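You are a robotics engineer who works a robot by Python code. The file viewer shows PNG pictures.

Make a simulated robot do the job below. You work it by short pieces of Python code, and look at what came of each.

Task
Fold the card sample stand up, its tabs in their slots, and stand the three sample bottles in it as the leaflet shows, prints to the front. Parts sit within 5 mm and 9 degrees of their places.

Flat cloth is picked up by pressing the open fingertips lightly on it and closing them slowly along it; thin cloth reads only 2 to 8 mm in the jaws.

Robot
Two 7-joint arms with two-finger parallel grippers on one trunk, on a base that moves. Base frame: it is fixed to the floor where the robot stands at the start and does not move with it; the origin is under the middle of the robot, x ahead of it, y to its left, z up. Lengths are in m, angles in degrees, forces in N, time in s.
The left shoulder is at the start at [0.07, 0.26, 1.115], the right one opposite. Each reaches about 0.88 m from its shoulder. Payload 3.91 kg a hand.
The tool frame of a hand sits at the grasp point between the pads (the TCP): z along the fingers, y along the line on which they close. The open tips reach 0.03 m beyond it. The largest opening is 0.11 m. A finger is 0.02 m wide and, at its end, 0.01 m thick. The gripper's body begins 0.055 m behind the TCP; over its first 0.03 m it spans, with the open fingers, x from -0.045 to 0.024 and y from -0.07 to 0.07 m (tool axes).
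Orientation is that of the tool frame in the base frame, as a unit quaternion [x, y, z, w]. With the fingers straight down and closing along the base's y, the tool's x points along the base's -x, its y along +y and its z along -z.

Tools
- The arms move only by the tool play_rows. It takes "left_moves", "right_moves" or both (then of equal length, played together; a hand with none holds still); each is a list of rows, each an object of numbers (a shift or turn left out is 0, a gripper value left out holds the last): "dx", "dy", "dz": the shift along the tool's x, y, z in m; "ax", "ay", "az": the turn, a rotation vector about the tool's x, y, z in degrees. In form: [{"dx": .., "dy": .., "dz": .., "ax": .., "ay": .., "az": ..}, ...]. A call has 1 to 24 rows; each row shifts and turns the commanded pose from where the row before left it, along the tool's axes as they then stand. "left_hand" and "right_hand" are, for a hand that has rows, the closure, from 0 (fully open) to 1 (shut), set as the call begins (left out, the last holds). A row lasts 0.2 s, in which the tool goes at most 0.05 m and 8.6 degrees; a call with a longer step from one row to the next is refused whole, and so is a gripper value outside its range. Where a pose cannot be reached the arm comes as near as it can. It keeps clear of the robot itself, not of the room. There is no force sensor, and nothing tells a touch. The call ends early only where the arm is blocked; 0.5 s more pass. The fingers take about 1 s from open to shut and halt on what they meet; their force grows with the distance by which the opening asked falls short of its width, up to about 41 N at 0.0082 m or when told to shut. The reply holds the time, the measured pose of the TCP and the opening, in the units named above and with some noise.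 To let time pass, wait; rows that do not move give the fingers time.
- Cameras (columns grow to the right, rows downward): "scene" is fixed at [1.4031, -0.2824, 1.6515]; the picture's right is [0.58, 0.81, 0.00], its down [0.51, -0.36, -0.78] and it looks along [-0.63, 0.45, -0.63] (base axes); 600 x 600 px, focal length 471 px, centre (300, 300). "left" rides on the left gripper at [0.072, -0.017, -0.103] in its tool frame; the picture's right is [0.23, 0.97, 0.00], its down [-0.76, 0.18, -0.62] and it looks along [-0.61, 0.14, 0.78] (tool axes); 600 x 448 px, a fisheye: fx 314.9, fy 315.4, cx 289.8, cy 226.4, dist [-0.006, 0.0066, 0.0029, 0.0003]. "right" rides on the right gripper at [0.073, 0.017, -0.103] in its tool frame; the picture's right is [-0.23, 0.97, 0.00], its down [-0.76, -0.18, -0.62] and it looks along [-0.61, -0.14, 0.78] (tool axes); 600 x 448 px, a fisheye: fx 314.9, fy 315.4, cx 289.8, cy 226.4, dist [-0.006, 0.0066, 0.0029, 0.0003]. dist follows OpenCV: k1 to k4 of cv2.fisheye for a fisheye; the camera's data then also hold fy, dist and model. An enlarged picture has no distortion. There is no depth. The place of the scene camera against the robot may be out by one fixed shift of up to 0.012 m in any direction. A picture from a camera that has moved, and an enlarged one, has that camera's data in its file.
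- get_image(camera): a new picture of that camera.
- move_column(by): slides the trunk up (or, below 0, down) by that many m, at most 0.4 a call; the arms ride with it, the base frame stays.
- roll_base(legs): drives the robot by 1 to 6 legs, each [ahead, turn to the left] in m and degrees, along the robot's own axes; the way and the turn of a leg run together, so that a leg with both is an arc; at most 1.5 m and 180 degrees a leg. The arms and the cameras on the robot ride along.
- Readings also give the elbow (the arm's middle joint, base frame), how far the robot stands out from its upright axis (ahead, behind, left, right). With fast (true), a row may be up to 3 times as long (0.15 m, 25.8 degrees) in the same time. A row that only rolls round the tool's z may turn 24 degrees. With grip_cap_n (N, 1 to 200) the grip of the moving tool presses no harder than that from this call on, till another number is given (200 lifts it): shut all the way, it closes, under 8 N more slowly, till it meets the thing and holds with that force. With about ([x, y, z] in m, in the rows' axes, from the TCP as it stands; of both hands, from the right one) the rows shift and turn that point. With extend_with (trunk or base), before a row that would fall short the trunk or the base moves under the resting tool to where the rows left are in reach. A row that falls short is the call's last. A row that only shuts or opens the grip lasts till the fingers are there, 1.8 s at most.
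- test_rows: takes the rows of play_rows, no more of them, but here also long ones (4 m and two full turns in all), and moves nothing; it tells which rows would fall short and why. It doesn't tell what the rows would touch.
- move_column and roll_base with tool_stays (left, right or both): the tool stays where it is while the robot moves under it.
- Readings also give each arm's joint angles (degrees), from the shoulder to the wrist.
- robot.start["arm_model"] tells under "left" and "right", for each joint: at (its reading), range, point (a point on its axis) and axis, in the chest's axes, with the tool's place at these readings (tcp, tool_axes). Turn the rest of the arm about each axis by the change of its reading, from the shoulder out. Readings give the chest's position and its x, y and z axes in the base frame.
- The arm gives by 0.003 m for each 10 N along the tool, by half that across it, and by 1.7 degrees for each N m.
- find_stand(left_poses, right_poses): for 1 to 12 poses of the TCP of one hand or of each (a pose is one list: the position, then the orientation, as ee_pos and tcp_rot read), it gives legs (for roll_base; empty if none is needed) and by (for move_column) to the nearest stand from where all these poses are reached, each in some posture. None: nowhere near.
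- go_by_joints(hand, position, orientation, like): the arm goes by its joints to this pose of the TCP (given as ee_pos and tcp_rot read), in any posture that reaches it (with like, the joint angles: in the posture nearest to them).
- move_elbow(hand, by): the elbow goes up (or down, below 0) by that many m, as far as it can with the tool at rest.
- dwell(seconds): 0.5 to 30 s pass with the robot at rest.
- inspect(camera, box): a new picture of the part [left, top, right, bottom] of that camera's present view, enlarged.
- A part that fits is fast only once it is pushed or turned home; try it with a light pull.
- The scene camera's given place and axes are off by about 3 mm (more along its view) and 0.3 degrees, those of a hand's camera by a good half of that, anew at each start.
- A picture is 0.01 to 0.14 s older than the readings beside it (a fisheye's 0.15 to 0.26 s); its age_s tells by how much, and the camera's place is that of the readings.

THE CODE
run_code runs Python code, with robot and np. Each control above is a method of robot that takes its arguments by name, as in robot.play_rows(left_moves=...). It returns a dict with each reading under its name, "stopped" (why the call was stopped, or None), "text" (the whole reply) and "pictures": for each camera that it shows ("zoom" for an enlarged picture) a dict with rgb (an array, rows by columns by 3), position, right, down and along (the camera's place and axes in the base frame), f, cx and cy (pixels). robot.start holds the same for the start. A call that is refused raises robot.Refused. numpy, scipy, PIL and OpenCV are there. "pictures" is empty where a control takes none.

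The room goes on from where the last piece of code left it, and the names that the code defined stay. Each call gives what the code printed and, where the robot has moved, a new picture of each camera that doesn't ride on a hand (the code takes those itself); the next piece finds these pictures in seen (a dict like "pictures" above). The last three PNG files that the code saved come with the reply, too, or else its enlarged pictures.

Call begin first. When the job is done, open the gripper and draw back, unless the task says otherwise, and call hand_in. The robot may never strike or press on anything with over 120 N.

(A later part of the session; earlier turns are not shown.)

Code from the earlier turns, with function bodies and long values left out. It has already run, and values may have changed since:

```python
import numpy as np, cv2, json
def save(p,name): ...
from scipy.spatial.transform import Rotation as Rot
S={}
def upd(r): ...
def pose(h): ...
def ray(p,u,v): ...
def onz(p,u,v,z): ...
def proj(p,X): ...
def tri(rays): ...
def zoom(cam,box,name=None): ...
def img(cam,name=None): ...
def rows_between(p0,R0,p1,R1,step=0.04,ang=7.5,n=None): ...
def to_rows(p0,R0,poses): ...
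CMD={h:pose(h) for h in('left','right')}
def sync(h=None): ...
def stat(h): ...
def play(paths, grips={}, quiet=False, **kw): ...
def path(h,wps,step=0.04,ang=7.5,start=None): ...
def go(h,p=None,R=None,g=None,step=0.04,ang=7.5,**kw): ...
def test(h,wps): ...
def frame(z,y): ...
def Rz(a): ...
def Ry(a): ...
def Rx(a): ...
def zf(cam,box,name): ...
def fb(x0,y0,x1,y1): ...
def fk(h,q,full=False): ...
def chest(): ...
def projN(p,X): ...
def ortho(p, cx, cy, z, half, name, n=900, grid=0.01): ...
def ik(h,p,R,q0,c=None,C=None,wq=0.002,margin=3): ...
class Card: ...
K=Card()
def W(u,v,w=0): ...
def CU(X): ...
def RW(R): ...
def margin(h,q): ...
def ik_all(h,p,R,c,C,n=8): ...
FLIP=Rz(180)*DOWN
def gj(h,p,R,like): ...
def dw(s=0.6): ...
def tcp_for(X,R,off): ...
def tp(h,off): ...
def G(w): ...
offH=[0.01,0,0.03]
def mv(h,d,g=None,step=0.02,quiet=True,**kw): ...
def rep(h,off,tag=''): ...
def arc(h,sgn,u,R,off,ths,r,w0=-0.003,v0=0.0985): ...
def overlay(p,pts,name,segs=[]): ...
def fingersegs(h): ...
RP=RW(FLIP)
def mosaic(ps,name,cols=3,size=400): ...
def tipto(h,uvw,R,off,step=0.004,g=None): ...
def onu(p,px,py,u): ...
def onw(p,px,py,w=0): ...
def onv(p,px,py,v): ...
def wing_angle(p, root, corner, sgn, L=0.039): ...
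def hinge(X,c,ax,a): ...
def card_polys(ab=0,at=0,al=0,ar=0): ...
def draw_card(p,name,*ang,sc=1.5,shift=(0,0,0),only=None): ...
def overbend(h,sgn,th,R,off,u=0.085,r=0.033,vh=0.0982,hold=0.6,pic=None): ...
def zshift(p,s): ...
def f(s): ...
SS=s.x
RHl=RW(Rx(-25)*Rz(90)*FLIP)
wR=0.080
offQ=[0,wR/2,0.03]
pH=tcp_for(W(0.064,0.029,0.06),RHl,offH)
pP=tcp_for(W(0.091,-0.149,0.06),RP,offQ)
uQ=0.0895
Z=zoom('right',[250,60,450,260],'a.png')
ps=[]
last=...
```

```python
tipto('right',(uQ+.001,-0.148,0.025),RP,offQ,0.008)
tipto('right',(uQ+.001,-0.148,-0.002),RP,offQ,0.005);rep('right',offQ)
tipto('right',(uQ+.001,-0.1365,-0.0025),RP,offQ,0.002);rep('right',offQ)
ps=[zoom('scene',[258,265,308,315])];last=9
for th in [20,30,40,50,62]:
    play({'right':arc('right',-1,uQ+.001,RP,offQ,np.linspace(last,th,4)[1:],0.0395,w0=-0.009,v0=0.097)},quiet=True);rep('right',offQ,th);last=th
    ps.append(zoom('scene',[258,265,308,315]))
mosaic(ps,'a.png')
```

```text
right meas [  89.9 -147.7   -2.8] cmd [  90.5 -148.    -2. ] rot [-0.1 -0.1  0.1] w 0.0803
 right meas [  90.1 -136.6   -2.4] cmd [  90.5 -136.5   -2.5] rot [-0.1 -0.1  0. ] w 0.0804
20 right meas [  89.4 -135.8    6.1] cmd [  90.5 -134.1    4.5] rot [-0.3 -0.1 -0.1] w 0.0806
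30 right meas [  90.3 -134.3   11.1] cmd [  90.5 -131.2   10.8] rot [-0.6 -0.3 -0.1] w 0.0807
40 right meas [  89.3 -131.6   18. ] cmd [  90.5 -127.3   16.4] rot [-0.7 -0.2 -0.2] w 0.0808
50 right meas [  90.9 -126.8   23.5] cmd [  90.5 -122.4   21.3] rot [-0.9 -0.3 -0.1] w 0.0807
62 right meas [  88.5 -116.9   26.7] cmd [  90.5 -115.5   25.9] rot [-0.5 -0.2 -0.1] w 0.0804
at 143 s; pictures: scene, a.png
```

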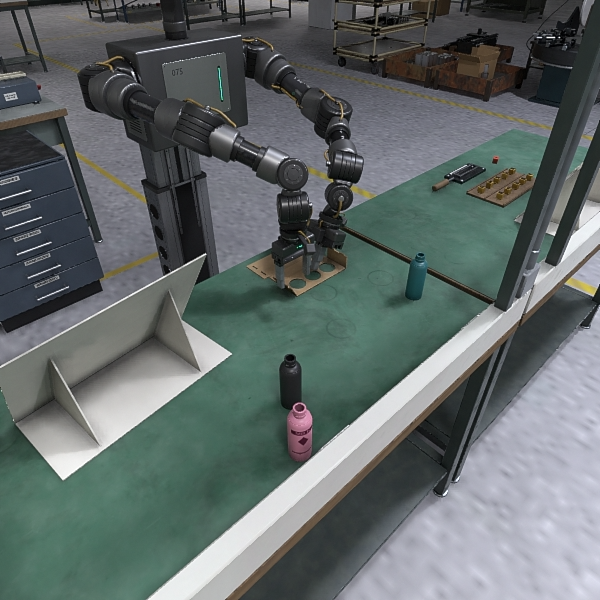

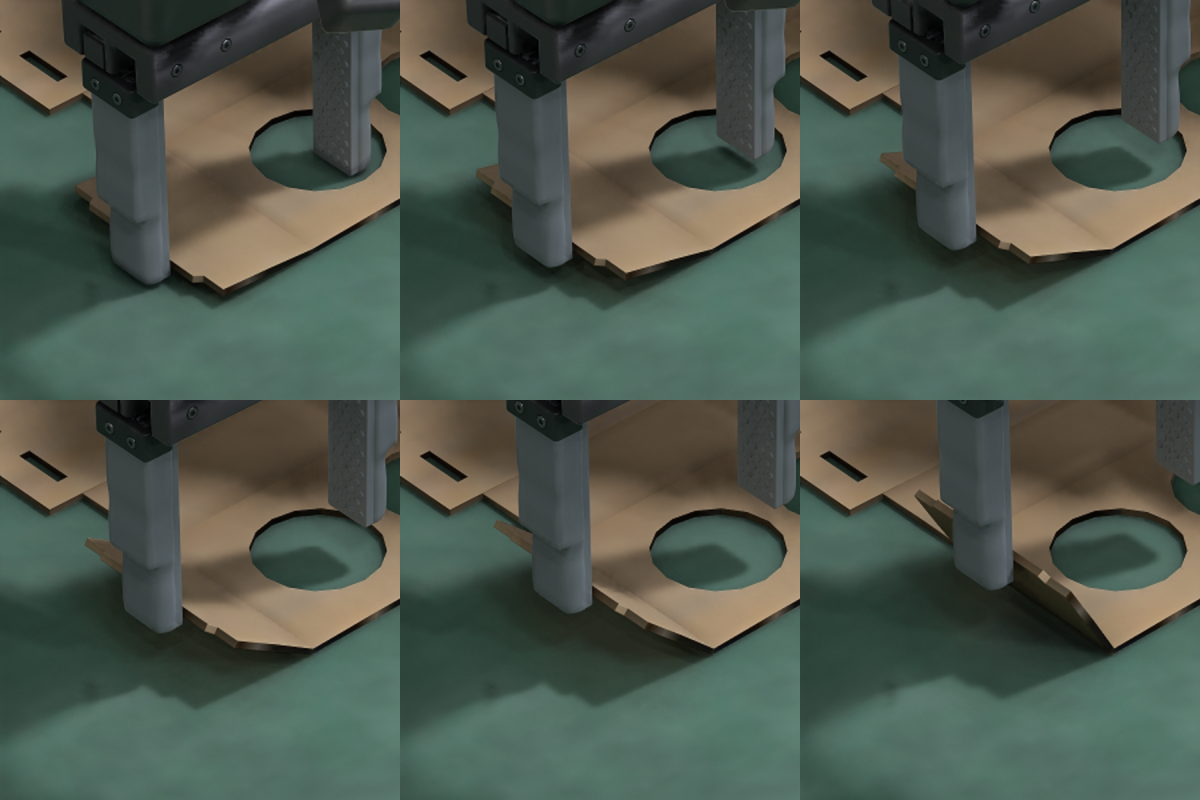

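```python
tipto('right',(0.087,-0.100,0.026),RP,offQ,0.003)
tipto('right',(0.085,-0.150,0.027),RP,offQ,0.006)
go('right',None,None,G(0.032),quiet=True);dw()
wR=0.032;offQ=[0,wR/2,0.03];rep('right',offQ)
Za=overbend('right',-1,122,RP,offQ,u=0.084,vh=0.0975,pic=[220,40,440,260]);save(Za,'a.png')
Zb=zoom('right',[220,60,380,220],'b.png')
```

```text
right meas [  84.1 -124.7   26.1] cmd [  85. -126.   27.] rot [-0.1 -0.1  0. ] w 0.0315
push right meas [ 84.  -80.2  27.2] cmd [ 84.  -80.6  26.8] rot [-0.2 -0.2  0. ] w 0.0318
angle by finger 122.2
at 154 s; pictures: scene, a.png, b.png
```

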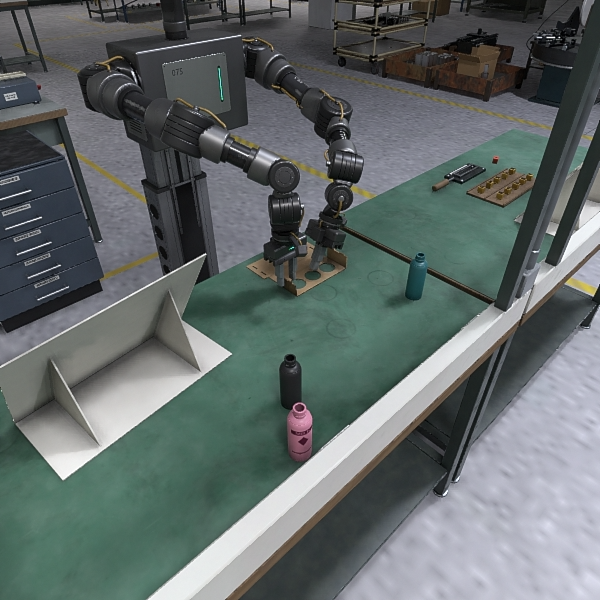

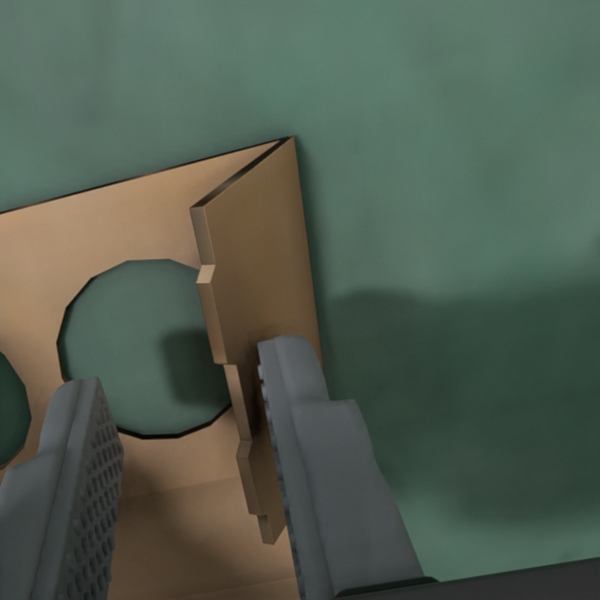

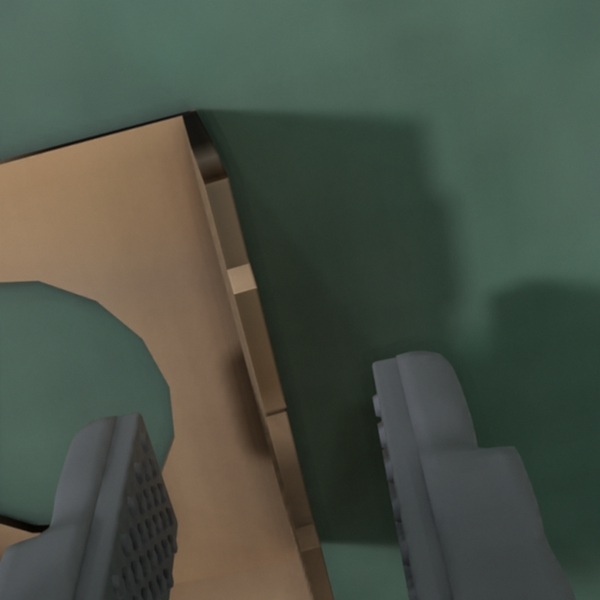

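```python
print(wing_angle(Za,(280,140),(190,209),-1,0.0395),wing_angle(Zb,(182,115),(206,183),-1,0.0395))
```

```text
(array([122.3165, -94.1207,   0.    ]), (np.float64(0.22146661432904105), np.float64(119.2))) (array([122.1159, -96.7224,   0.    ]), (np.float64(1.86656935762713), np.float64(82.4)))
at 154 s; pictures: none, as the robot has not moved
```

```python
Za=overbend('right',-1,128,RP,offQ,u=0.084,vh=0.0975,pic=[220,40,440,260])
Zb=zoom('right',[245,75,305,135],'b.png');zoom('scene',[275,265,315,305],'a.png')
```

```text
push right meas [ 83.9 -78.4  24.5] cmd [ 84.  -77.7  24.9] rot [-0.2 -0.2  0. ] w 0.0318
angle by finger 127.6
at 161 s; pictures: scene, b.png, a.png
```

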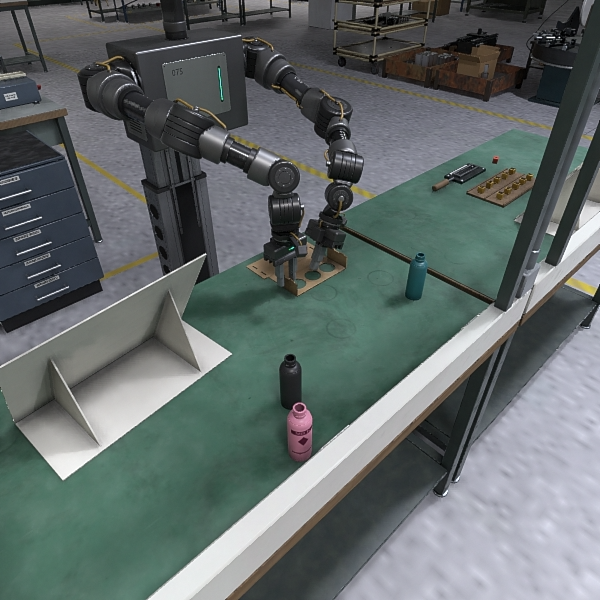

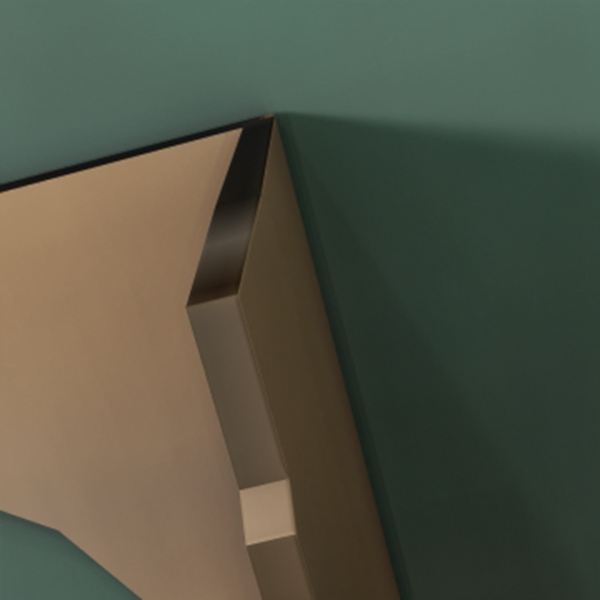

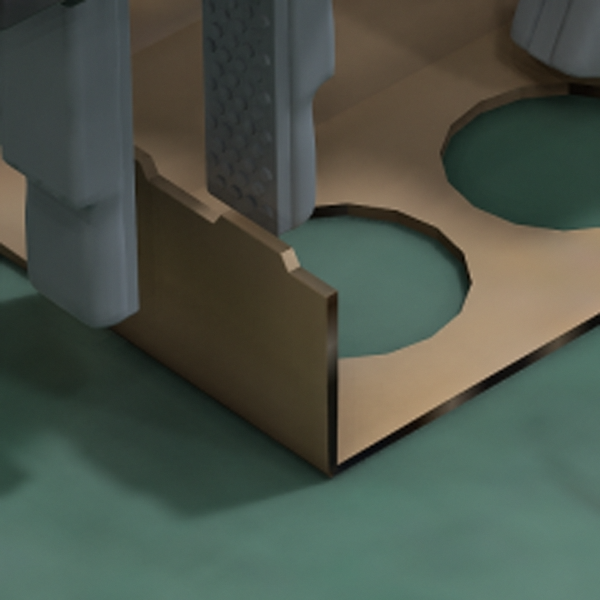

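```python
print(wing_angle(Zb,(242,129),(187,306),-1,0.0395))
a=onw(Zb,242,129);print(a*1000,[ (onu(Zb,*q,a[0])*1000).round(2) for q in [(187,306),(237,294),(273,117)]])
Zd2=zshift(zoom('scene',[275,265,315,305]),SS)
print(wing_angle(Zd2,(338,465),(338,291),-1,0.0395))
```

```text
(array([122.1945, -96.2093,   0.    ]), (np.float64(5.289674500860091), np.float64(90.80000000000001)))
[122.1945 -96.2093   0.    ] [array([122.19, -95.53,  38.5 ]), array([122.19, -98.27,  38.55]), array([122.19, -98.27,  -1.22])]
(array([125.2087, -97.1825,   0.    ]), (np.float64(0.8428695667379005), np.float64(90.4)))
at 161 s; pictures: 264_zoom.png
```

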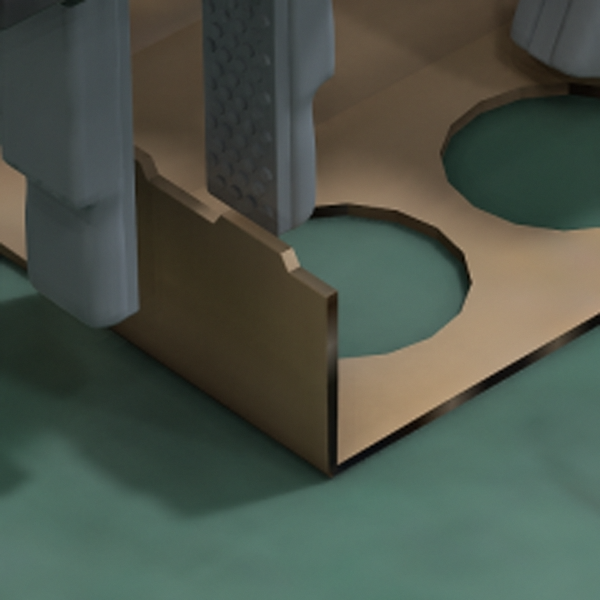

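```python
play({'left':path('left',[(CMD['left'][0]+[0,0,0.07],None)],0.015),'right':path('right',[(CMD['right'][0]+[0,0,0.07],None)],0.015)},quiet=True)
go('right',W(-0.06,-0.2,0.17),RP,quiet=True)
Rv=RW(Ry(-12)*FLIP)
print(test('left',[(W(0.01,-0.01,0.16),Rv)]))
go('left',W(0.01,-0.01,0.16),Rv,0);dw(0.8)
Lp=img('left','a.png')
```

```text
every row is in reach
left p [0.4743 0.3561 1.0125] err mm [ 0.6768 -2.222  -0.5   ] rot err [ 0.1 -0.1 -0. ] w 0.1099 j [99.3, -6.6, -110.8, 78.6, -69.0, 1.3, -5.4] t 167.2
at 168 s; pictures: scene, a.png
```

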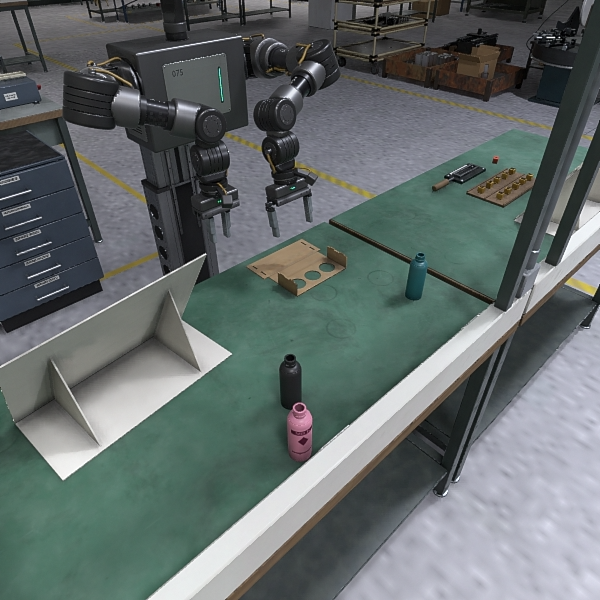

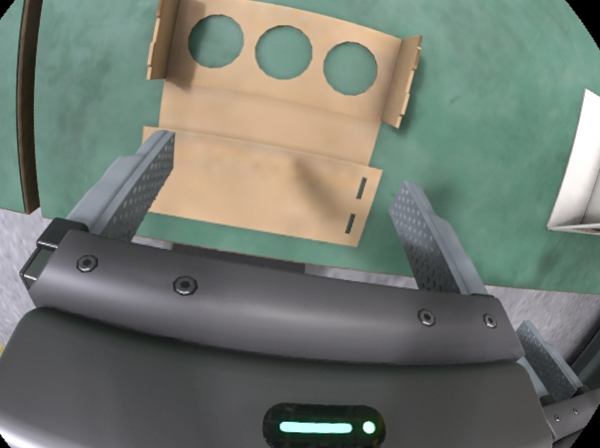

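```python
go('left',W(0.035,-0.01,0.16),Rv,1,quiet=True);dw(1.0)
Lp=img('left')
def box(p,X,h):
    u,v=proj(p,X);return [u-h,max(0,v-h),u+h,max(0,v-h)+2*h]
Zl=zoom('left',box(Lp,W(0.035,0.1,0.01),95),'a.png');Zr=zoom('left',box(Lp,W(0.035,-0.1,0.01),95),'b.png')
```

```text
at 170 s; pictures: scene, a.png, b.png
```

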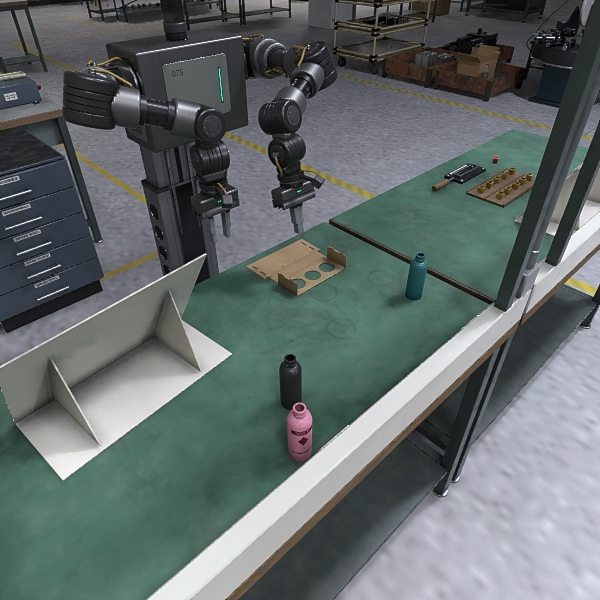

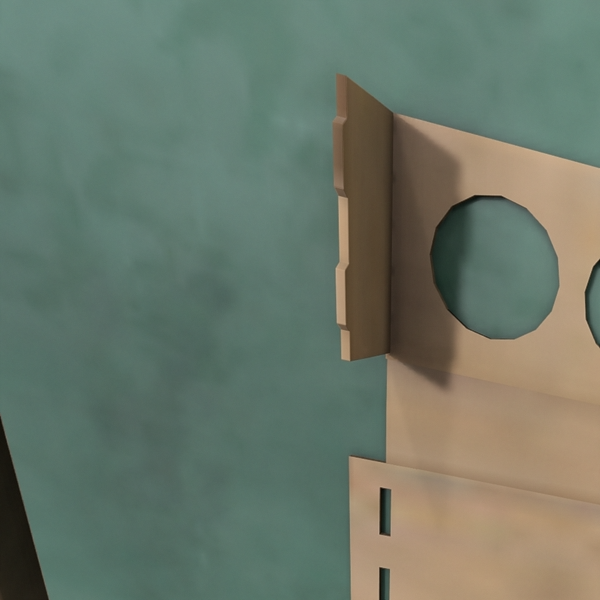

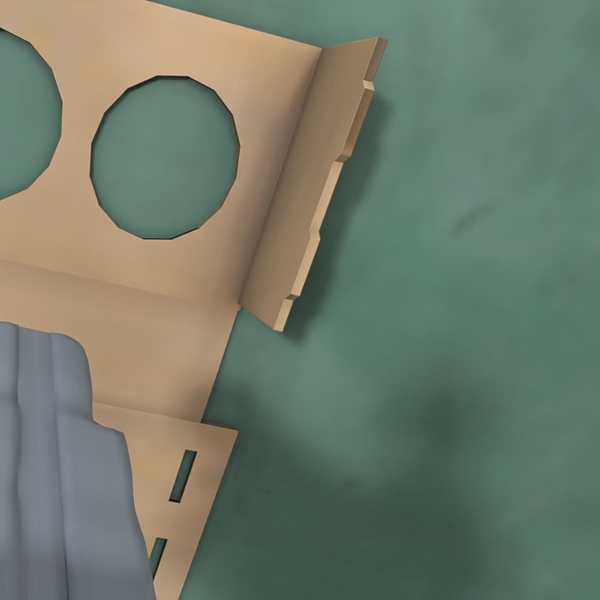

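```python
for nm,q,w in [('slot',(379,487),0),('slot',(391,489),0),('slot',(379,533),0),('slot',(391,536),0),('basec',(349,456),0),('backc',(386,463),0),('root',(394,113),0),('root',(390,352),0),('tip',(346,76),.039),('tip',(336,73),.039),('tip',(350,361),.039),('tip',(341,359),.039)]:
    print('L',nm,(onw(Zl,*q,w)*1000).round(1))
for nm,q,w in [('slot',(185,449),0),('slot',(197,451),0),('slot',(168,500),0),('slot',(180,503),0),('basec',(238,430),0),('backc',(201,423),0),('root',(323,48),0),('root',(239,303),0),('tip',(378,37),.039),('tip',(388,39),.039),('tip',(273,330),.039),('tip',(282,332),.039)]:
    print('R',nm,(onw(Zr,*q,w)*1000).round(1))
```

```text
L slot [-13.5 104.3   0. ]
L slot [-13.3  99.2   0. ]
L slot [-35.2 104.    0. ]
L slot [-35.5  98.7   0. ]
L basec [ -2.4 116.9   0. ]
L backc [ -2.1 101.5   0. ]
L root [121.8 101.3   0. ]
L root [ 43.5 100.9   0. ]
L tip [122.  101.4  39. ]
L tip [122.  104.2  39. ]
L tip [ 43.2 100.7  39. ]
L tip [ 43.2 103.6  39. ]
R slot [-11.4 -93.2   0. ]
R slot [-11.3 -98.    0. ]
R slot [-33.4 -93.4   0. ]
R slot [-33.7 -98.4   0. ]
R basec [   0.1 -110.6    0. ]
R backc [ -0.2 -95.8   0. ]
R root [123.8 -93.5   0. ]
R root [ 45.  -94.6   0. ]
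R tip [123.7 -92.9  39. ]
R tip [123.9 -95.7  39. ]
R tip [ 44.9 -93.6  39. ]
R tip [ 44.9 -96.6  39. ]
at 170 s; pictures: none, as the robot has not moved
```

```python
K.O=W(-0.001,0.0025);K.psi+=0.6
RB=RW(Ry(-40)*FLIP);offB=[-0.01,0,0.03]
RA=RW(Rz(90)*FLIP);wA=0.036;offA=[0,wA/2,0.03]
pA=tcp_for(W(0.130,0,0.025),RA,offA);pB=tcp_for(W(0.018,-0.05,0.02),RB,offB)
print(test('left',[(pA+[0,0,.1],RA),(pA,RA)]));print(test('right',[(pB+[-.03,0,.08],RB),(pB,RB)]))
play({'left':path('left',[(pA+[0,0,.1],RA),(pA,RA)],0.03)},{'left':G(wA)})
play({'right':path('right',[(pB+[-.03,0,.08],RB),(pB,RB)],0.025)},{'right':1})
dw()
Lp=img('left','a.png');Rp=img('right');draw_card(Rp,'b.png',0,0,90,90);draw_card(Lp,'a.png',0,0,90,90)
```

```text
left hand would fall short: row 1, 2 (row 1: joint 2, 3 at its end (1 is at the shoulder); short by 0.008 m and 8.0 degrees; another posture of the arm reaches the last pose; with extend_with the robot looks for a place from which the rows are in reach)
every row is in reach
left p [0.5658 0.382  1.0085] err mm [ -6.6635  -1.1673 100.5   ] rot err [ 0.6 -1.1 -6.8] w 0.0359 j [96.5, -23.3, -145.8, 31.5, -55.6, 49.6, 60.8] t 173.1
right p [0.4723 0.3193 0.9012] err mm [-1.4211 -1.3678 -1.2092] rot err [0.1 0.  0.2] w 0.0 j [88.7, 0.8, -127.2, 99.3, -60.0, -46.4, 10.4] t 175.9
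at 176 s; pictures: scene, b.png, a.png
```

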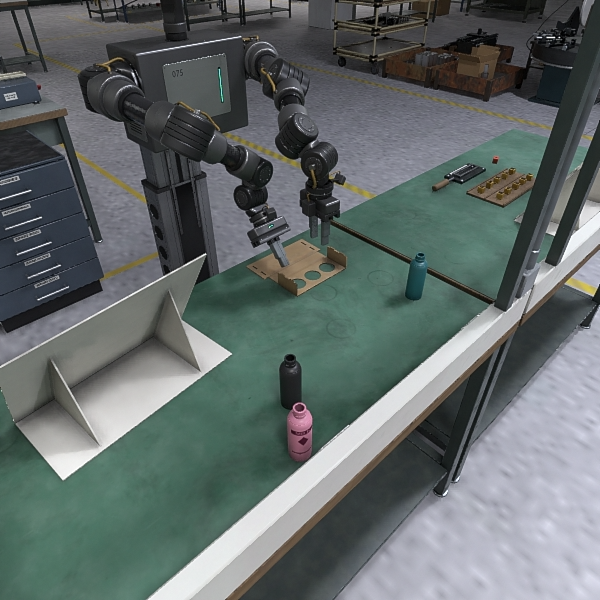

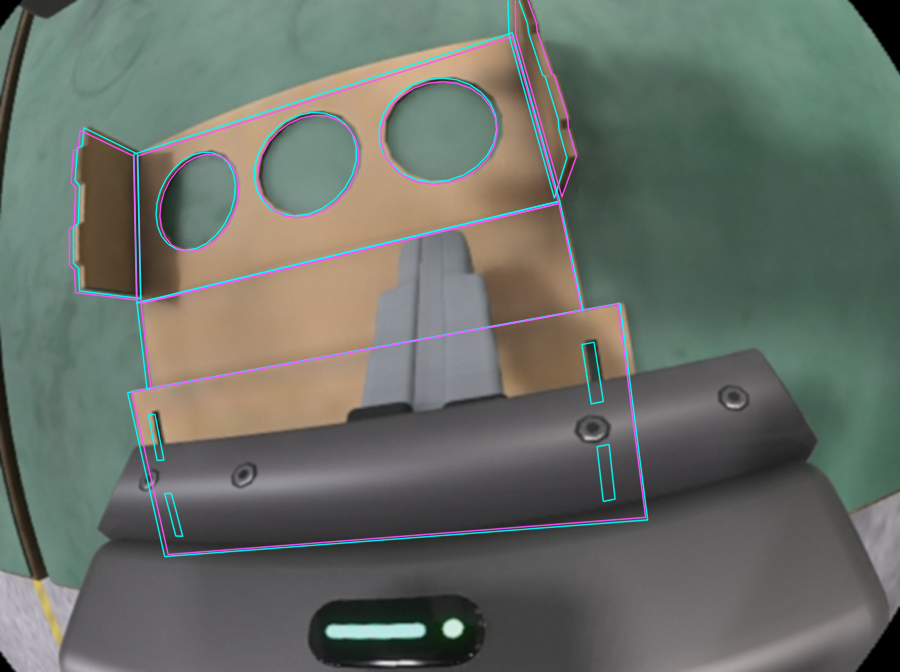

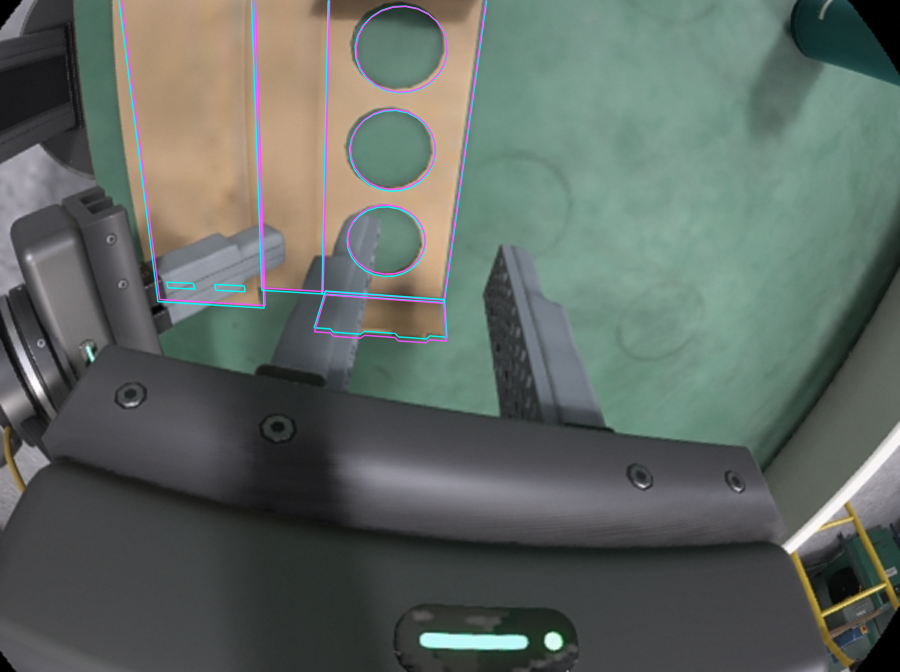

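```python
sync('left')
c0,C0=chest();print(c0,CU(c0))
for fwd,dz in [(0.05,0),(0.09,0),(0.09,-0.06),(0.12,0)]:
    c=c0+C0[:,0]*fwd+[0,0,dz];print('fwd',fwd,dz)
    for nm,h,p,R,q0 in [('A0','left',tcp_for(W(.13,0,0),RA,offA),RA,[90,5,-120,65,-60,20,60]),('A1','left',tcp_for(W(.04,.029,.1),RA,offA),RA,[90,5,-120,65,-60,20,60]),('A2','left',tcp_for(W(-.07,.029,.042),RA,offA),RA,[90,5,-120,65,-60,20,60]),('B0','right',tcp_for(W(.018,-.05,0),RB,offB),RB,S['right_joint angles']),('B1','right',tcp_for(W(-.07,-.05,0),RB,offB),RB,S['right_joint angles'])]:
        q,e,a=ik(h,p,R,q0,c,C0,wq=0.004);print('  ',nm,q.round(),round(margin(h,q)),round(e*1000,1))
```

```text
[-0.0869  0.3087  1.2918] [-0.5515  0.0064  0.4388]
fwd 0.05 0
   A0 [  85.  -20. -138.   36.  -54.   32.   68.] 3 0.3
   A1 [ 100.   -2. -118.   85.  -63.   13.   87.] 21 0.0
   A2 [  94.   -2. -117.  105.  -63.   -3.  104.] 21 0.0
   B0 [  83.   -1. -125.  104.  -72.  -53.   22.] 12 0.0
   B1 [  88.  -20. -141.  117.  -81.  -49.   62.] 3 1.3
fwd 0.09 0
   A0 [  83.  -12. -117.   50.  -66.   11.   65.] 11 0.0
   A1 [ 101.   -1. -117.   95.  -62.    9.   95.] 22 0.0
   A2 [  94.   -3. -117.  112.  -63.   -7.  112.] 20 0.0
   B0 [  87.  -10. -134.  110.  -76.  -51.   42.] 8 0.0
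   B1 [  87.  -20. -140.  122.  -81.  -49.   65.] 3 10.4
fwd 0.09 -0.06
   A0 [  92.  -11. -119.   60.  -65.   17.   73.] 12 0.0
   A1 [ 110.   -1. -116.   98.  -61.   16.   97.] 22 0.0
   A2 [ 103.   -3. -115.  117.  -61.    0.  117.] 20 0.0
   B0 [  98.  -13. -135.  119.  -75.  -44.   49.] 9 0.0
   B1 [  98.  -20. -134.  131.  -81.  -42.   68.] 3 11.8
fwd 0.12 0
   A0 [  85.   -9. -116.   62.  -65.    6.   73.] 14 0.0
   A1 [ 102.   -1. -117.  101.  -62.    7.  101.] 22 0.0
   A2 [  93.   -5. -118.  117.  -63.   -9.  119.] 18 0.0
   B0 [  88.  -17. -140.  115.  -79.  -50.   56.] 5 0.1
   B1 [  86.  -20. -140.  125.  -81.  -49.   66.] 3 17.3
at 176 s; pictures: none, as the robot has not moved
```

```python
c=c0+C0[:,0]*0.08
for tilt,yaw in [(40,0),(45,15),(45,30),(50,20)]:
    R=RW(Rz(yaw)*Ry(-tilt)*FLIP)
    for u in (.015,-.07):
        p=tcp_for(W(u,-.04,0),R,offB)
        out=[]
        for q0 in ([88,0,-127,99,-60,-46,10],[44,11,-82,100,-29,-88,-69]):
            q,e,a=ik('right',p,R,q0,c,C0,wq=0.004);out.append((q.round().astype(int).tolist(),round(margin('right',q)),round(e*1000,1)))
        print(tilt,yaw,u,out)
```

```text
40 0 0.015 [([86, -9, -132, 108, -75, -51, 38], 9, np.float64(0.0)), ([31, 17, -65, 112, -25, -94, -88], 21, np.float64(0.0))]
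40 0 -0.07 [([87, -20, -139, 120, -81, -49, 62], 3, np.float64(8.5)), ([30, 19, -77, 122, -25, -104, -78], 11, np.float64(0.0))]
45 15 0.015 [([59, 20, -96, 114, -57, -76, -36], 27, np.float64(0.1)), ([49, 25, -88, 115, -32, -79, -70], 29, np.float64(0.0))]
45 15 -0.07 [([85, -19, -144, 123, -81, -63, 54], 3, np.float64(9.0)), ([42, 23, -89, 125, -41, -92, -61], 19, np.float64(0.0))]
45 30 0.015 [([45, 31, -84, 116, -19, -64, -97], 28, np.float64(0.1)), ([42, 31, -80, 116, -20, -64, -100], 28, np.float64(0.0))]
45 30 -0.07 [([85, -3, -144, 127, -42, -78, -3], 3, np.float64(0.4)), ([85, -3, -144, 127, -42, -78, -3], 3, np.float64(0.4))]
50 20 0.015 [([63, 24, -121, 116, 23, -74, -97], 26, np.float64(0.0)), ([51, 26, -109, 116, 35, -72, -122], 28, np.float64(0.0))]
50 20 -0.07 [([58, 18, -110, 125, -52, -92, -32], 19, np.float64(0.0)), ([58, 18, -110, 125, -52, -92, -32], 19, np.float64(0.0))]
at 176 s; pictures: none, as the robot has not moved
```

```python
_play0=play
def play(paths,grips={},quiet=False,**kw):
    ok=_play0(paths,grips,quiet,**kw)
    for h in paths:
        e=np.linalg.norm(pose(h)[0]-CMD[h][0]);a=np.degrees((pose(h)[1]*CMD[h][1].inv()).magnitude())
        if e>0.012 or a>3:
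            print('!!! FELL SHORT',h,round(e*1000,1),round(a,1),S[h+'_joint angles']);sync(h);raise RuntimeError('short')
    if not ok: raise RuntimeError('stopped')
    return ok
go('right',CMD['right'][0]+Rz(K.psi).apply([-0.05,-0.05,0.12]),None,quiet=True)
go('left',W(0.04,0.05,0.17),RA)
r=upd(robot.roll_base(legs=[[0.08,0]]));print(r['stopped'],S['robot x, y, heading']);dw();sync()
RB=RW(Rz(15)*Ry(-48)*FLIP)
pB=tcp_for(W(0.011,-0.035,0.02),RB,offB)
pB1=pB+Rz(K.psi).apply([0,-0.06,0.12])
q=ik('right',pB1,RB,[49,25,-88,115,-32,-79,-70],wq=0.004);print(q)
print(CU(pose('right')[0]),CU(pose('left')[0]))
print(test('right',[(pB1,RB),(pB,RB)]))
print(test('left',[(pA+[0,0,.1],RA),(pA,RA)]))
```

```text
left p [0.4948 0.4239 1.0238] err mm [-0.1067 -0.12    0.8   ] rot err [-0.  -0.   0.2] w 0.0359 j [102.1, -3.2, -118.7, 68.3, -66.6, 21.8, 72.4] t 179.6
None [-0.007, 0.3214, 7.8]
(array([  42.9541,   31.7823,  -79.6019,  136.8739,   32.7888,  -95.3393,
       -140.7368]), np.float64(2.8594873668944025e-05), np.float64(0.012857255197909957))
[ 0.034  -0.0954  0.1681] [0.1198 0.0518 0.1701]
every row is in reach
every row is in reach
at 182 s; pictures: scene
```

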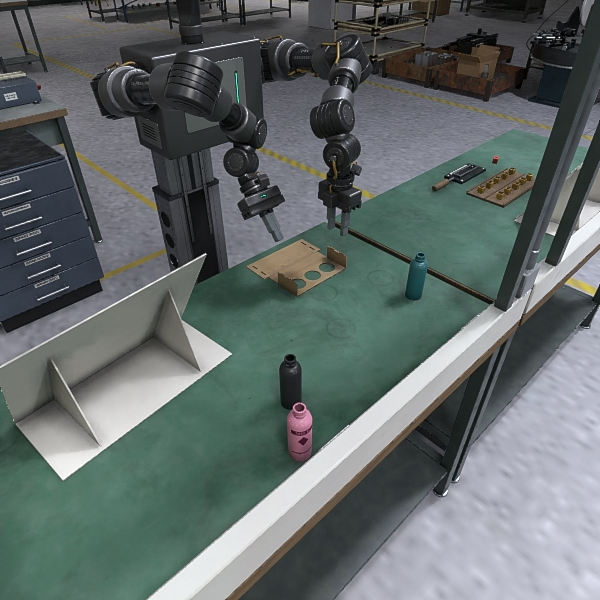

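```python
play({'right':path('right',[(pB1,RB),(pB,RB)],0.025)})
play({'left':path('left',[(pA+[0,0,.07],RA),(pA,RA)],0.025)})
dw()
Lp=zoom('left',[130,0,450,320]);Rp=zoom('right',[60,0,460,400]);draw_card(Rp,'b.png',0,0,90,90);draw_card(Lp,'a.png',0,0,90,90)
```

```text
right p [0.4631 0.3302 0.9005] err mm [ 1.0851 -0.0744 -0.0054] rot err [ 0.1 -0.  -0.1] w 0.0 j [86.3, -7.2, -137.8, 114.6, -68.0, -67.7, 27.3] t 185.0
left p [0.5716 0.3841 0.9091] err mm [-0.8635  0.9327  1.1   ] rot err [0.1 0.2 0.2] w 0.0359 j [87.6, -13.9, -124.5, 51.0, -61.2, 18.8, 69.8] t 187.4
at 188 s; pictures: scene, b.png, a.png
```

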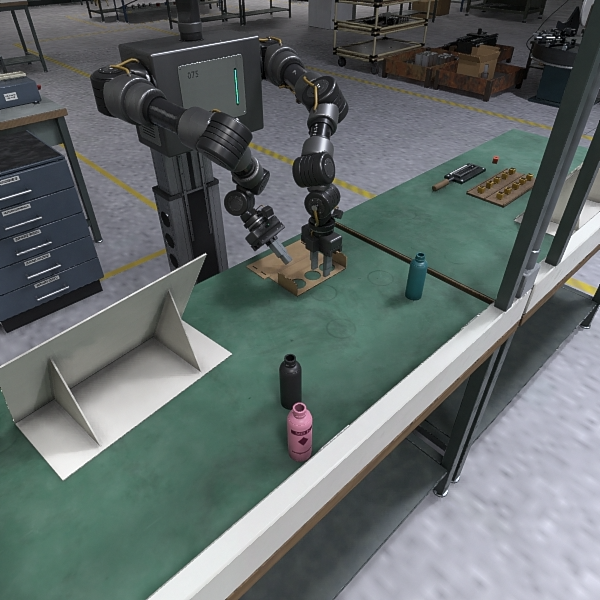

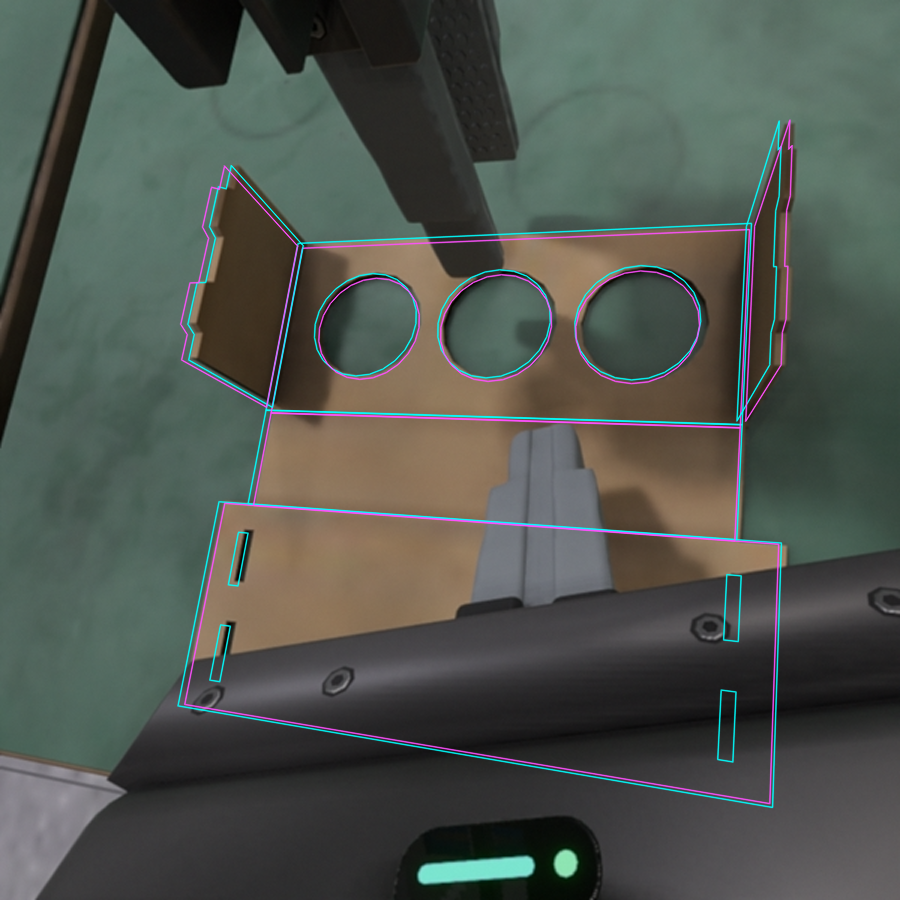

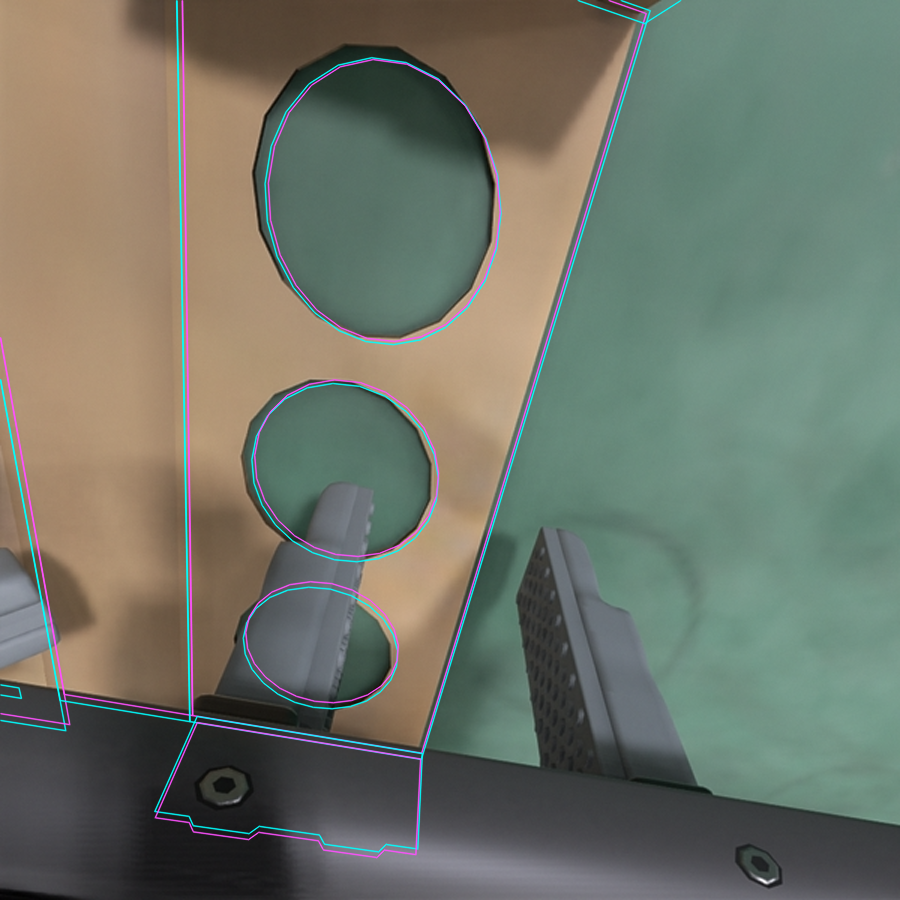

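```python
tipto('right',(0.011,-0.022,0.004),RB,offB,0.005)
tipto('right',(0.011,-0.022,-0.0055),RB,offB,0.002);rep('right',offB)
tipto('left',(0.128,0.001,0.002),RA,offA,0.005);rep('left',offA)
tipto('left',(0.126,0.001,-0.004),RA,offA,0.002);rep('left',offA)
tipto('left',(0.1165,0.001,-0.0042),RA,offA,0.0012);rep('left',offA)
def arcT(ths,r,v=0.001,u0=0.041,w0=-0.0035,R=None,off=None):
    R=R or RA;off=off or offA
    return [(tcp_for(W(u0+r*np.cos(np.radians(t)),v,w0+r*np.sin(np.radians(t))),R,off),R) for t in ths]
ps=[];last=0
for th in [8,16,24,32,40,48]:
    play({'left':arcT(np.linspace(last,th,4)[1:],0.0762)},quiet=True);rep('left',offA,th);last=th
    ps.append(zoom('scene',[265,225,355,315]))
mosaic(ps,'a.png');rep('right',offB)
```

```text
right meas [ 12.6 -20.9  -0.6] cmd [ 11.  -22.   -5.5] rot [ 0.2 -0.6  0. ] w 0.0
 left meas [127.9   1.3   1.2] cmd [128.   1.   2.] rot [0.1 0.1 0.2] w 0.0359
 left meas [126.1   1.1  -2.9] cmd [126.   1.  -4.] rot [0.1 0.1 0.2] w 0.0359
 left meas [120.7   1.6  -2.9] cmd [116.5   1.   -4.2] rot [ 0.1 -0.4  0.4] w 0.0366
8 left meas [118.3   1.7   7.4] cmd [116.5   1.    7.1] rot [ 0.1 -0.3  0.3] w 0.0369
16 left meas [115.1   2.8  17.2] cmd [114.2   1.   17.5] rot [ 0.1 -0.3  0.3] w 0.0367
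24 left meas [111.1   1.8  28.7] cmd [110.6   1.   27.5] rot [0.1 0.1 0.2] w 0.0359
32 left meas [104.8   1.8  37.8] cmd [105.6   1.   36.9] rot [-0.1  0.1  0.2] w 0.0359
40 left meas [100.4   1.8  46.9] cmd [99.4  1.  45.5] rot [0.1 0.1 0.4] w 0.0359
48 left meas [91.5  0.5 53.5] cmd [92.   1.  53.1] rot [0.  0.2 0.4] w 0.0359
 right meas [ 14.  -22.3  -0. ] cmd [ 11.  -22.   -5.5] rot [ 0.1 -0.7 -0. ] w 0.0
at 202 s; pictures: scene, a.png
```

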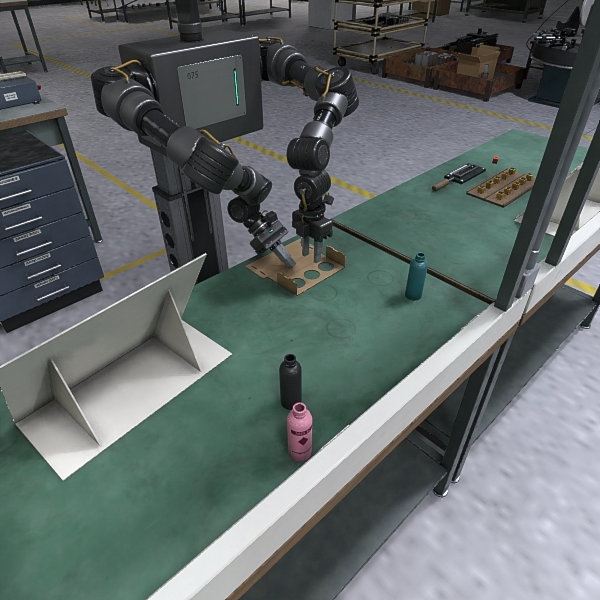

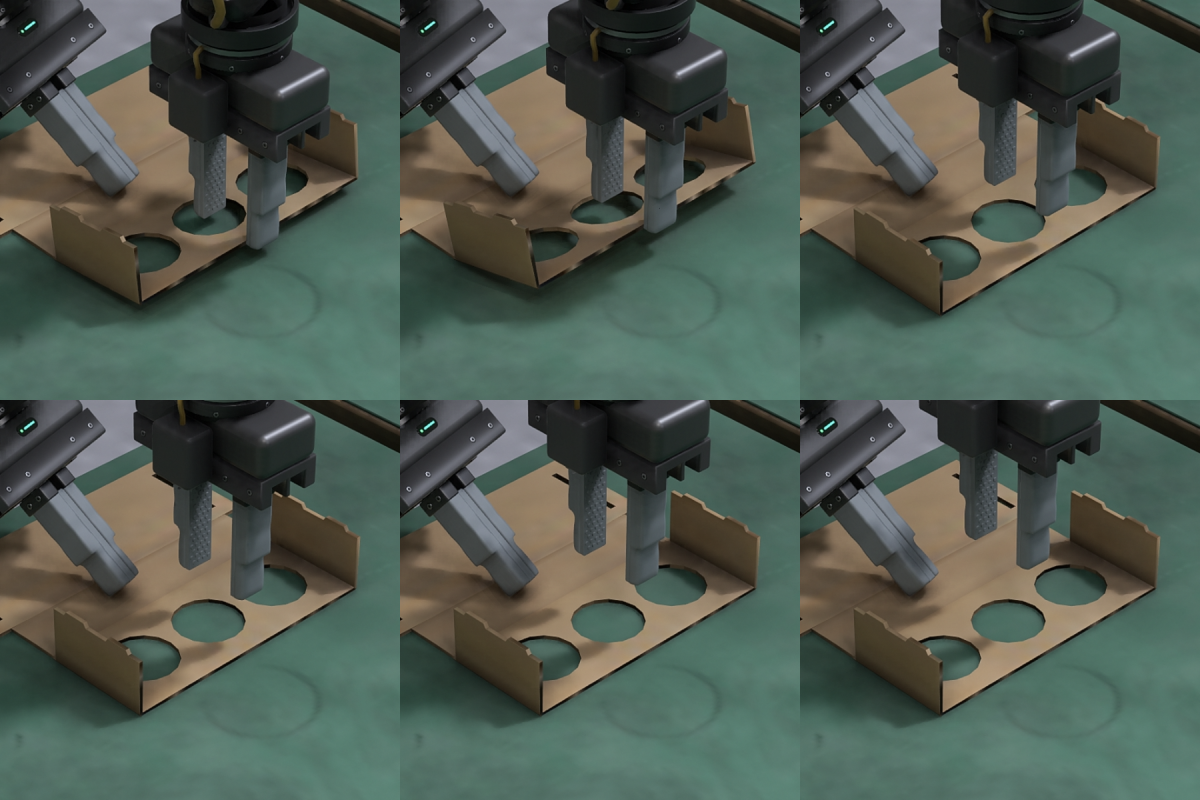

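```python
RP=RW(FLIP)
go('left',CMD['left'][0]+[0,0,0.03],None,quiet=True)
print(test('left',[(W(0.09,0.097,0.09),RP),(W(0.09,0.097,0.045),RP),(W(0.041,0.097,0.07),RW(Ry(-55)*FLIP))]))
go('left',W(0.09,0.097,0.095),RP,G(0.03));dw(0.8)
Lp=zoom('left',[180,0,480,300],'a.png');Rp=zoom('right',[60,0,460,400],'b.png')
```

```text
every row is in reach
left p [0.5383 0.4786 0.9478] err mm [-0.5062  1.8368 -0.2   ] rot err [ 0.  -0.2 -0.2] w 0.0301 j [98.0, 2.7, -127.3, 80.2, -54.6, 13.6, -11.8] t 205.2
at 206 s; pictures: scene, a.png, b.png
```

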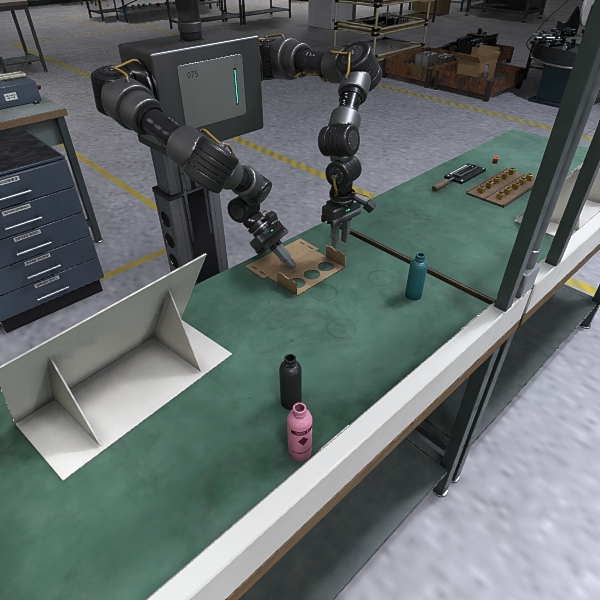

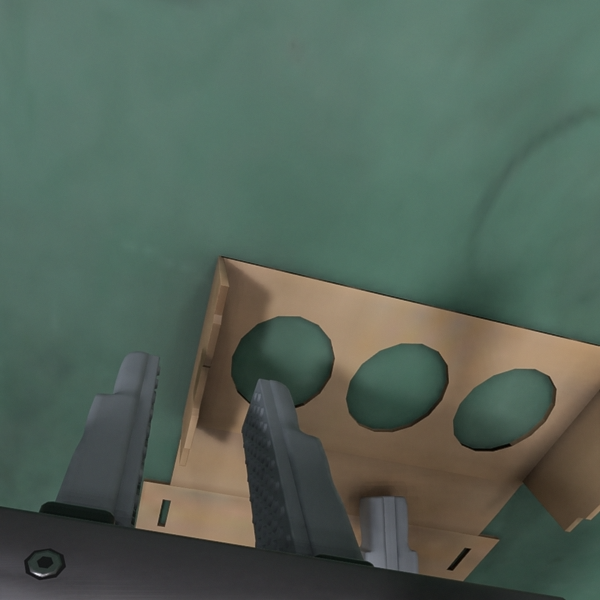

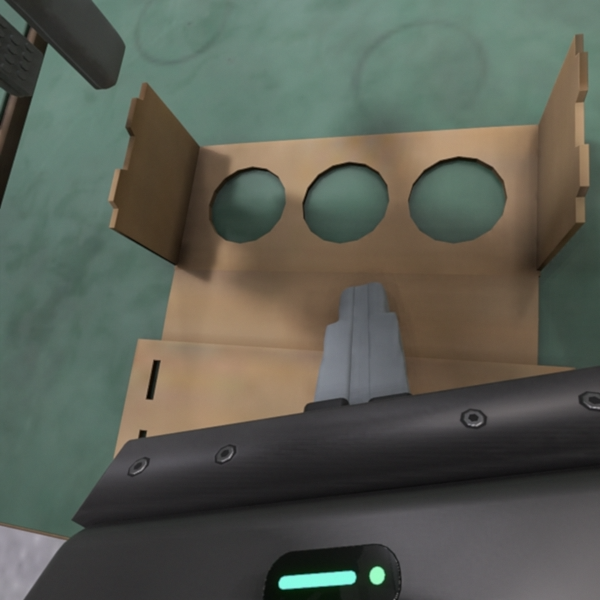

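```python
def refit(obs,apply=True):
    # obs: [(picture,(px,py),(u,v,w))]
    A=np.array([o[2][:2] for o in obs]);B=np.array([onw(o[0],*o[1],o[2][2] if len(o[2])>2 else 0)[:2] for o in obs])
    a=A-A.mean(0);b=B-B.mean(0);th=np.arctan2((a[:,0]*b[:,1]-a[:,1]*b[:,0]).sum(),(a*b).sum())
    Rm=np.array([[np.cos(th),-np.sin(th)],[np.sin(th),np.cos(th)]]);t=B.mean(0)-Rm@A.mean(0)
    print('shift mm',t*1000,'yaw',np.degrees(th),'res',((A@Rm.T+t-B)*1000).round(1).tolist())
    if apply: K.O=W(*t);K.psi+=np.degrees(th)
obsL=[(Lp,(223,258),(.123,.0965)),(Lp,(143,481),(0,.113)),(Lp,(170,485),(0,.0985)),(Lp,(500,539),(0,-.113)),(Lp,(525,483),(.044,-.0965))]
obsR=[(Rp,(200,146),(.123,.0965)),(Rp,(538,124),(.123,-.0965)),(Rp,(138,340),(0,.113)),(Rp,(163,341),(0,.0985)),(Rp,(538,365),(0,-.0985))]
refit(obsR,False);refit(obsL,True)
```

```text
shift mm [-3.883  -3.8744] yaw 1.0173303072139837 res [[-0.4, -0.2], [0.0, -0.2], [0.3, -0.1], [-0.1, 1.8], [0.2, -1.3]]
shift mm [-3.7307 -3.0543] yaw 0.8924231068252111 res [[-0.5, -1.3], [0.3, -1.5], [0.0, -0.5], [0.2, 0.4], [-0.0, 2.9]]
at 206 s; pictures: none, as the robot has not moved
```

```python
RP=RW(FLIP)
go('left',W(0.092,0.098,0.044),RP,step=0.008)
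go('left',None,None,1.0,grip_cap_n=20);dw();rep('left',[0,0,0])
def swing(h,c_uvw,ths,p0,R0):
    c=W(*c_uvw);ax=Rz(K.psi).apply([0,-1,0])
    return [(c+Rot.from_rotvec(ax*np.radians(t)).apply(p0-c),Rot.from_rotvec(ax*np.radians(t))*R0) for t in ths]
p0,R0=CMD['left']
ps=[];last=0
for th in [15,35,55]:
    play({'left':swing('left',(0.042,0,-0.0015),np.linspace(last,th,7)[1:],p0,R0)},quiet=True);rep('left',[0,0,0],th);last=th
    ps.append(zoom('scene',[265,215,365,315]))
mosaic(ps,'a.png');rep('right',offB)
dw();img('right','b.png')
```

```text
left p [0.5344 0.4766 0.8976] err mm [-1.2395  0.8637  0.6   ] rot err [ 0.1 -0.2  0. ] w 0.0301 j [92.0, 1.4, -128.8, 75.9, -52.4, 10.4, -12.3] t 207.7
left p [0.5341 0.4763 0.8976] err mm [-1.5395  0.5637  0.6   ] rot err [ 0.  -0.2  0. ] w 0.0021 j [91.9, 1.5, -128.8, 75.9, -52.4, 10.6, -12.4] t 209.3
 left meas [90.4 98.7 44.7] cmd [92. 98. 44.] rot [ 0.1 -0.2  0. ] w 0.0021
15 left meas [78.4 98.5 56.2] cmd [78.5 98.  55.4] rot [-0.2 -0.2 -0.1] w 0.0022
35 left meas [58.1 99.3 64.6] cmd [56.9 98.  64.5] rot [-0.2  0.1  0.1] w 0.0024
!!! FELL SHORT left 5.9 5.3 [86.6, -7.1, -134.1, 109.2, -82.7, -59.6, 44.5]
Traceback (most recent call last):
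  File "code58", line 11, in <module>
    play({'left':swing('left',(0.042,0,-0.0015),np.linspace(last,th,7)[1:],p0,R0)},quiet=True);rep('left',[0,0,0],th);last=th
    ~~~~^^^^^^^^^^^^^^^^^^^^^^^^^^^^^^^^^^^^^^^^^^^^^^^^^^^^^^^^^^^^^^^^^^^^^^^^^^^^^^^^^^^^^^
  File "code53", line 8, in play
    print('!!! FELL SHORT',h,round(e*1000,1),round(a,1),S[h+'_joint angles']);sync(h);raise RuntimeError('short')
                                                                                      ^^^^^^^^^^^^^^^^^^^^^^^^^^^
RuntimeError: short
at 215 s; pictures: scene, 328_zoom.png, 330_zoom.png
```

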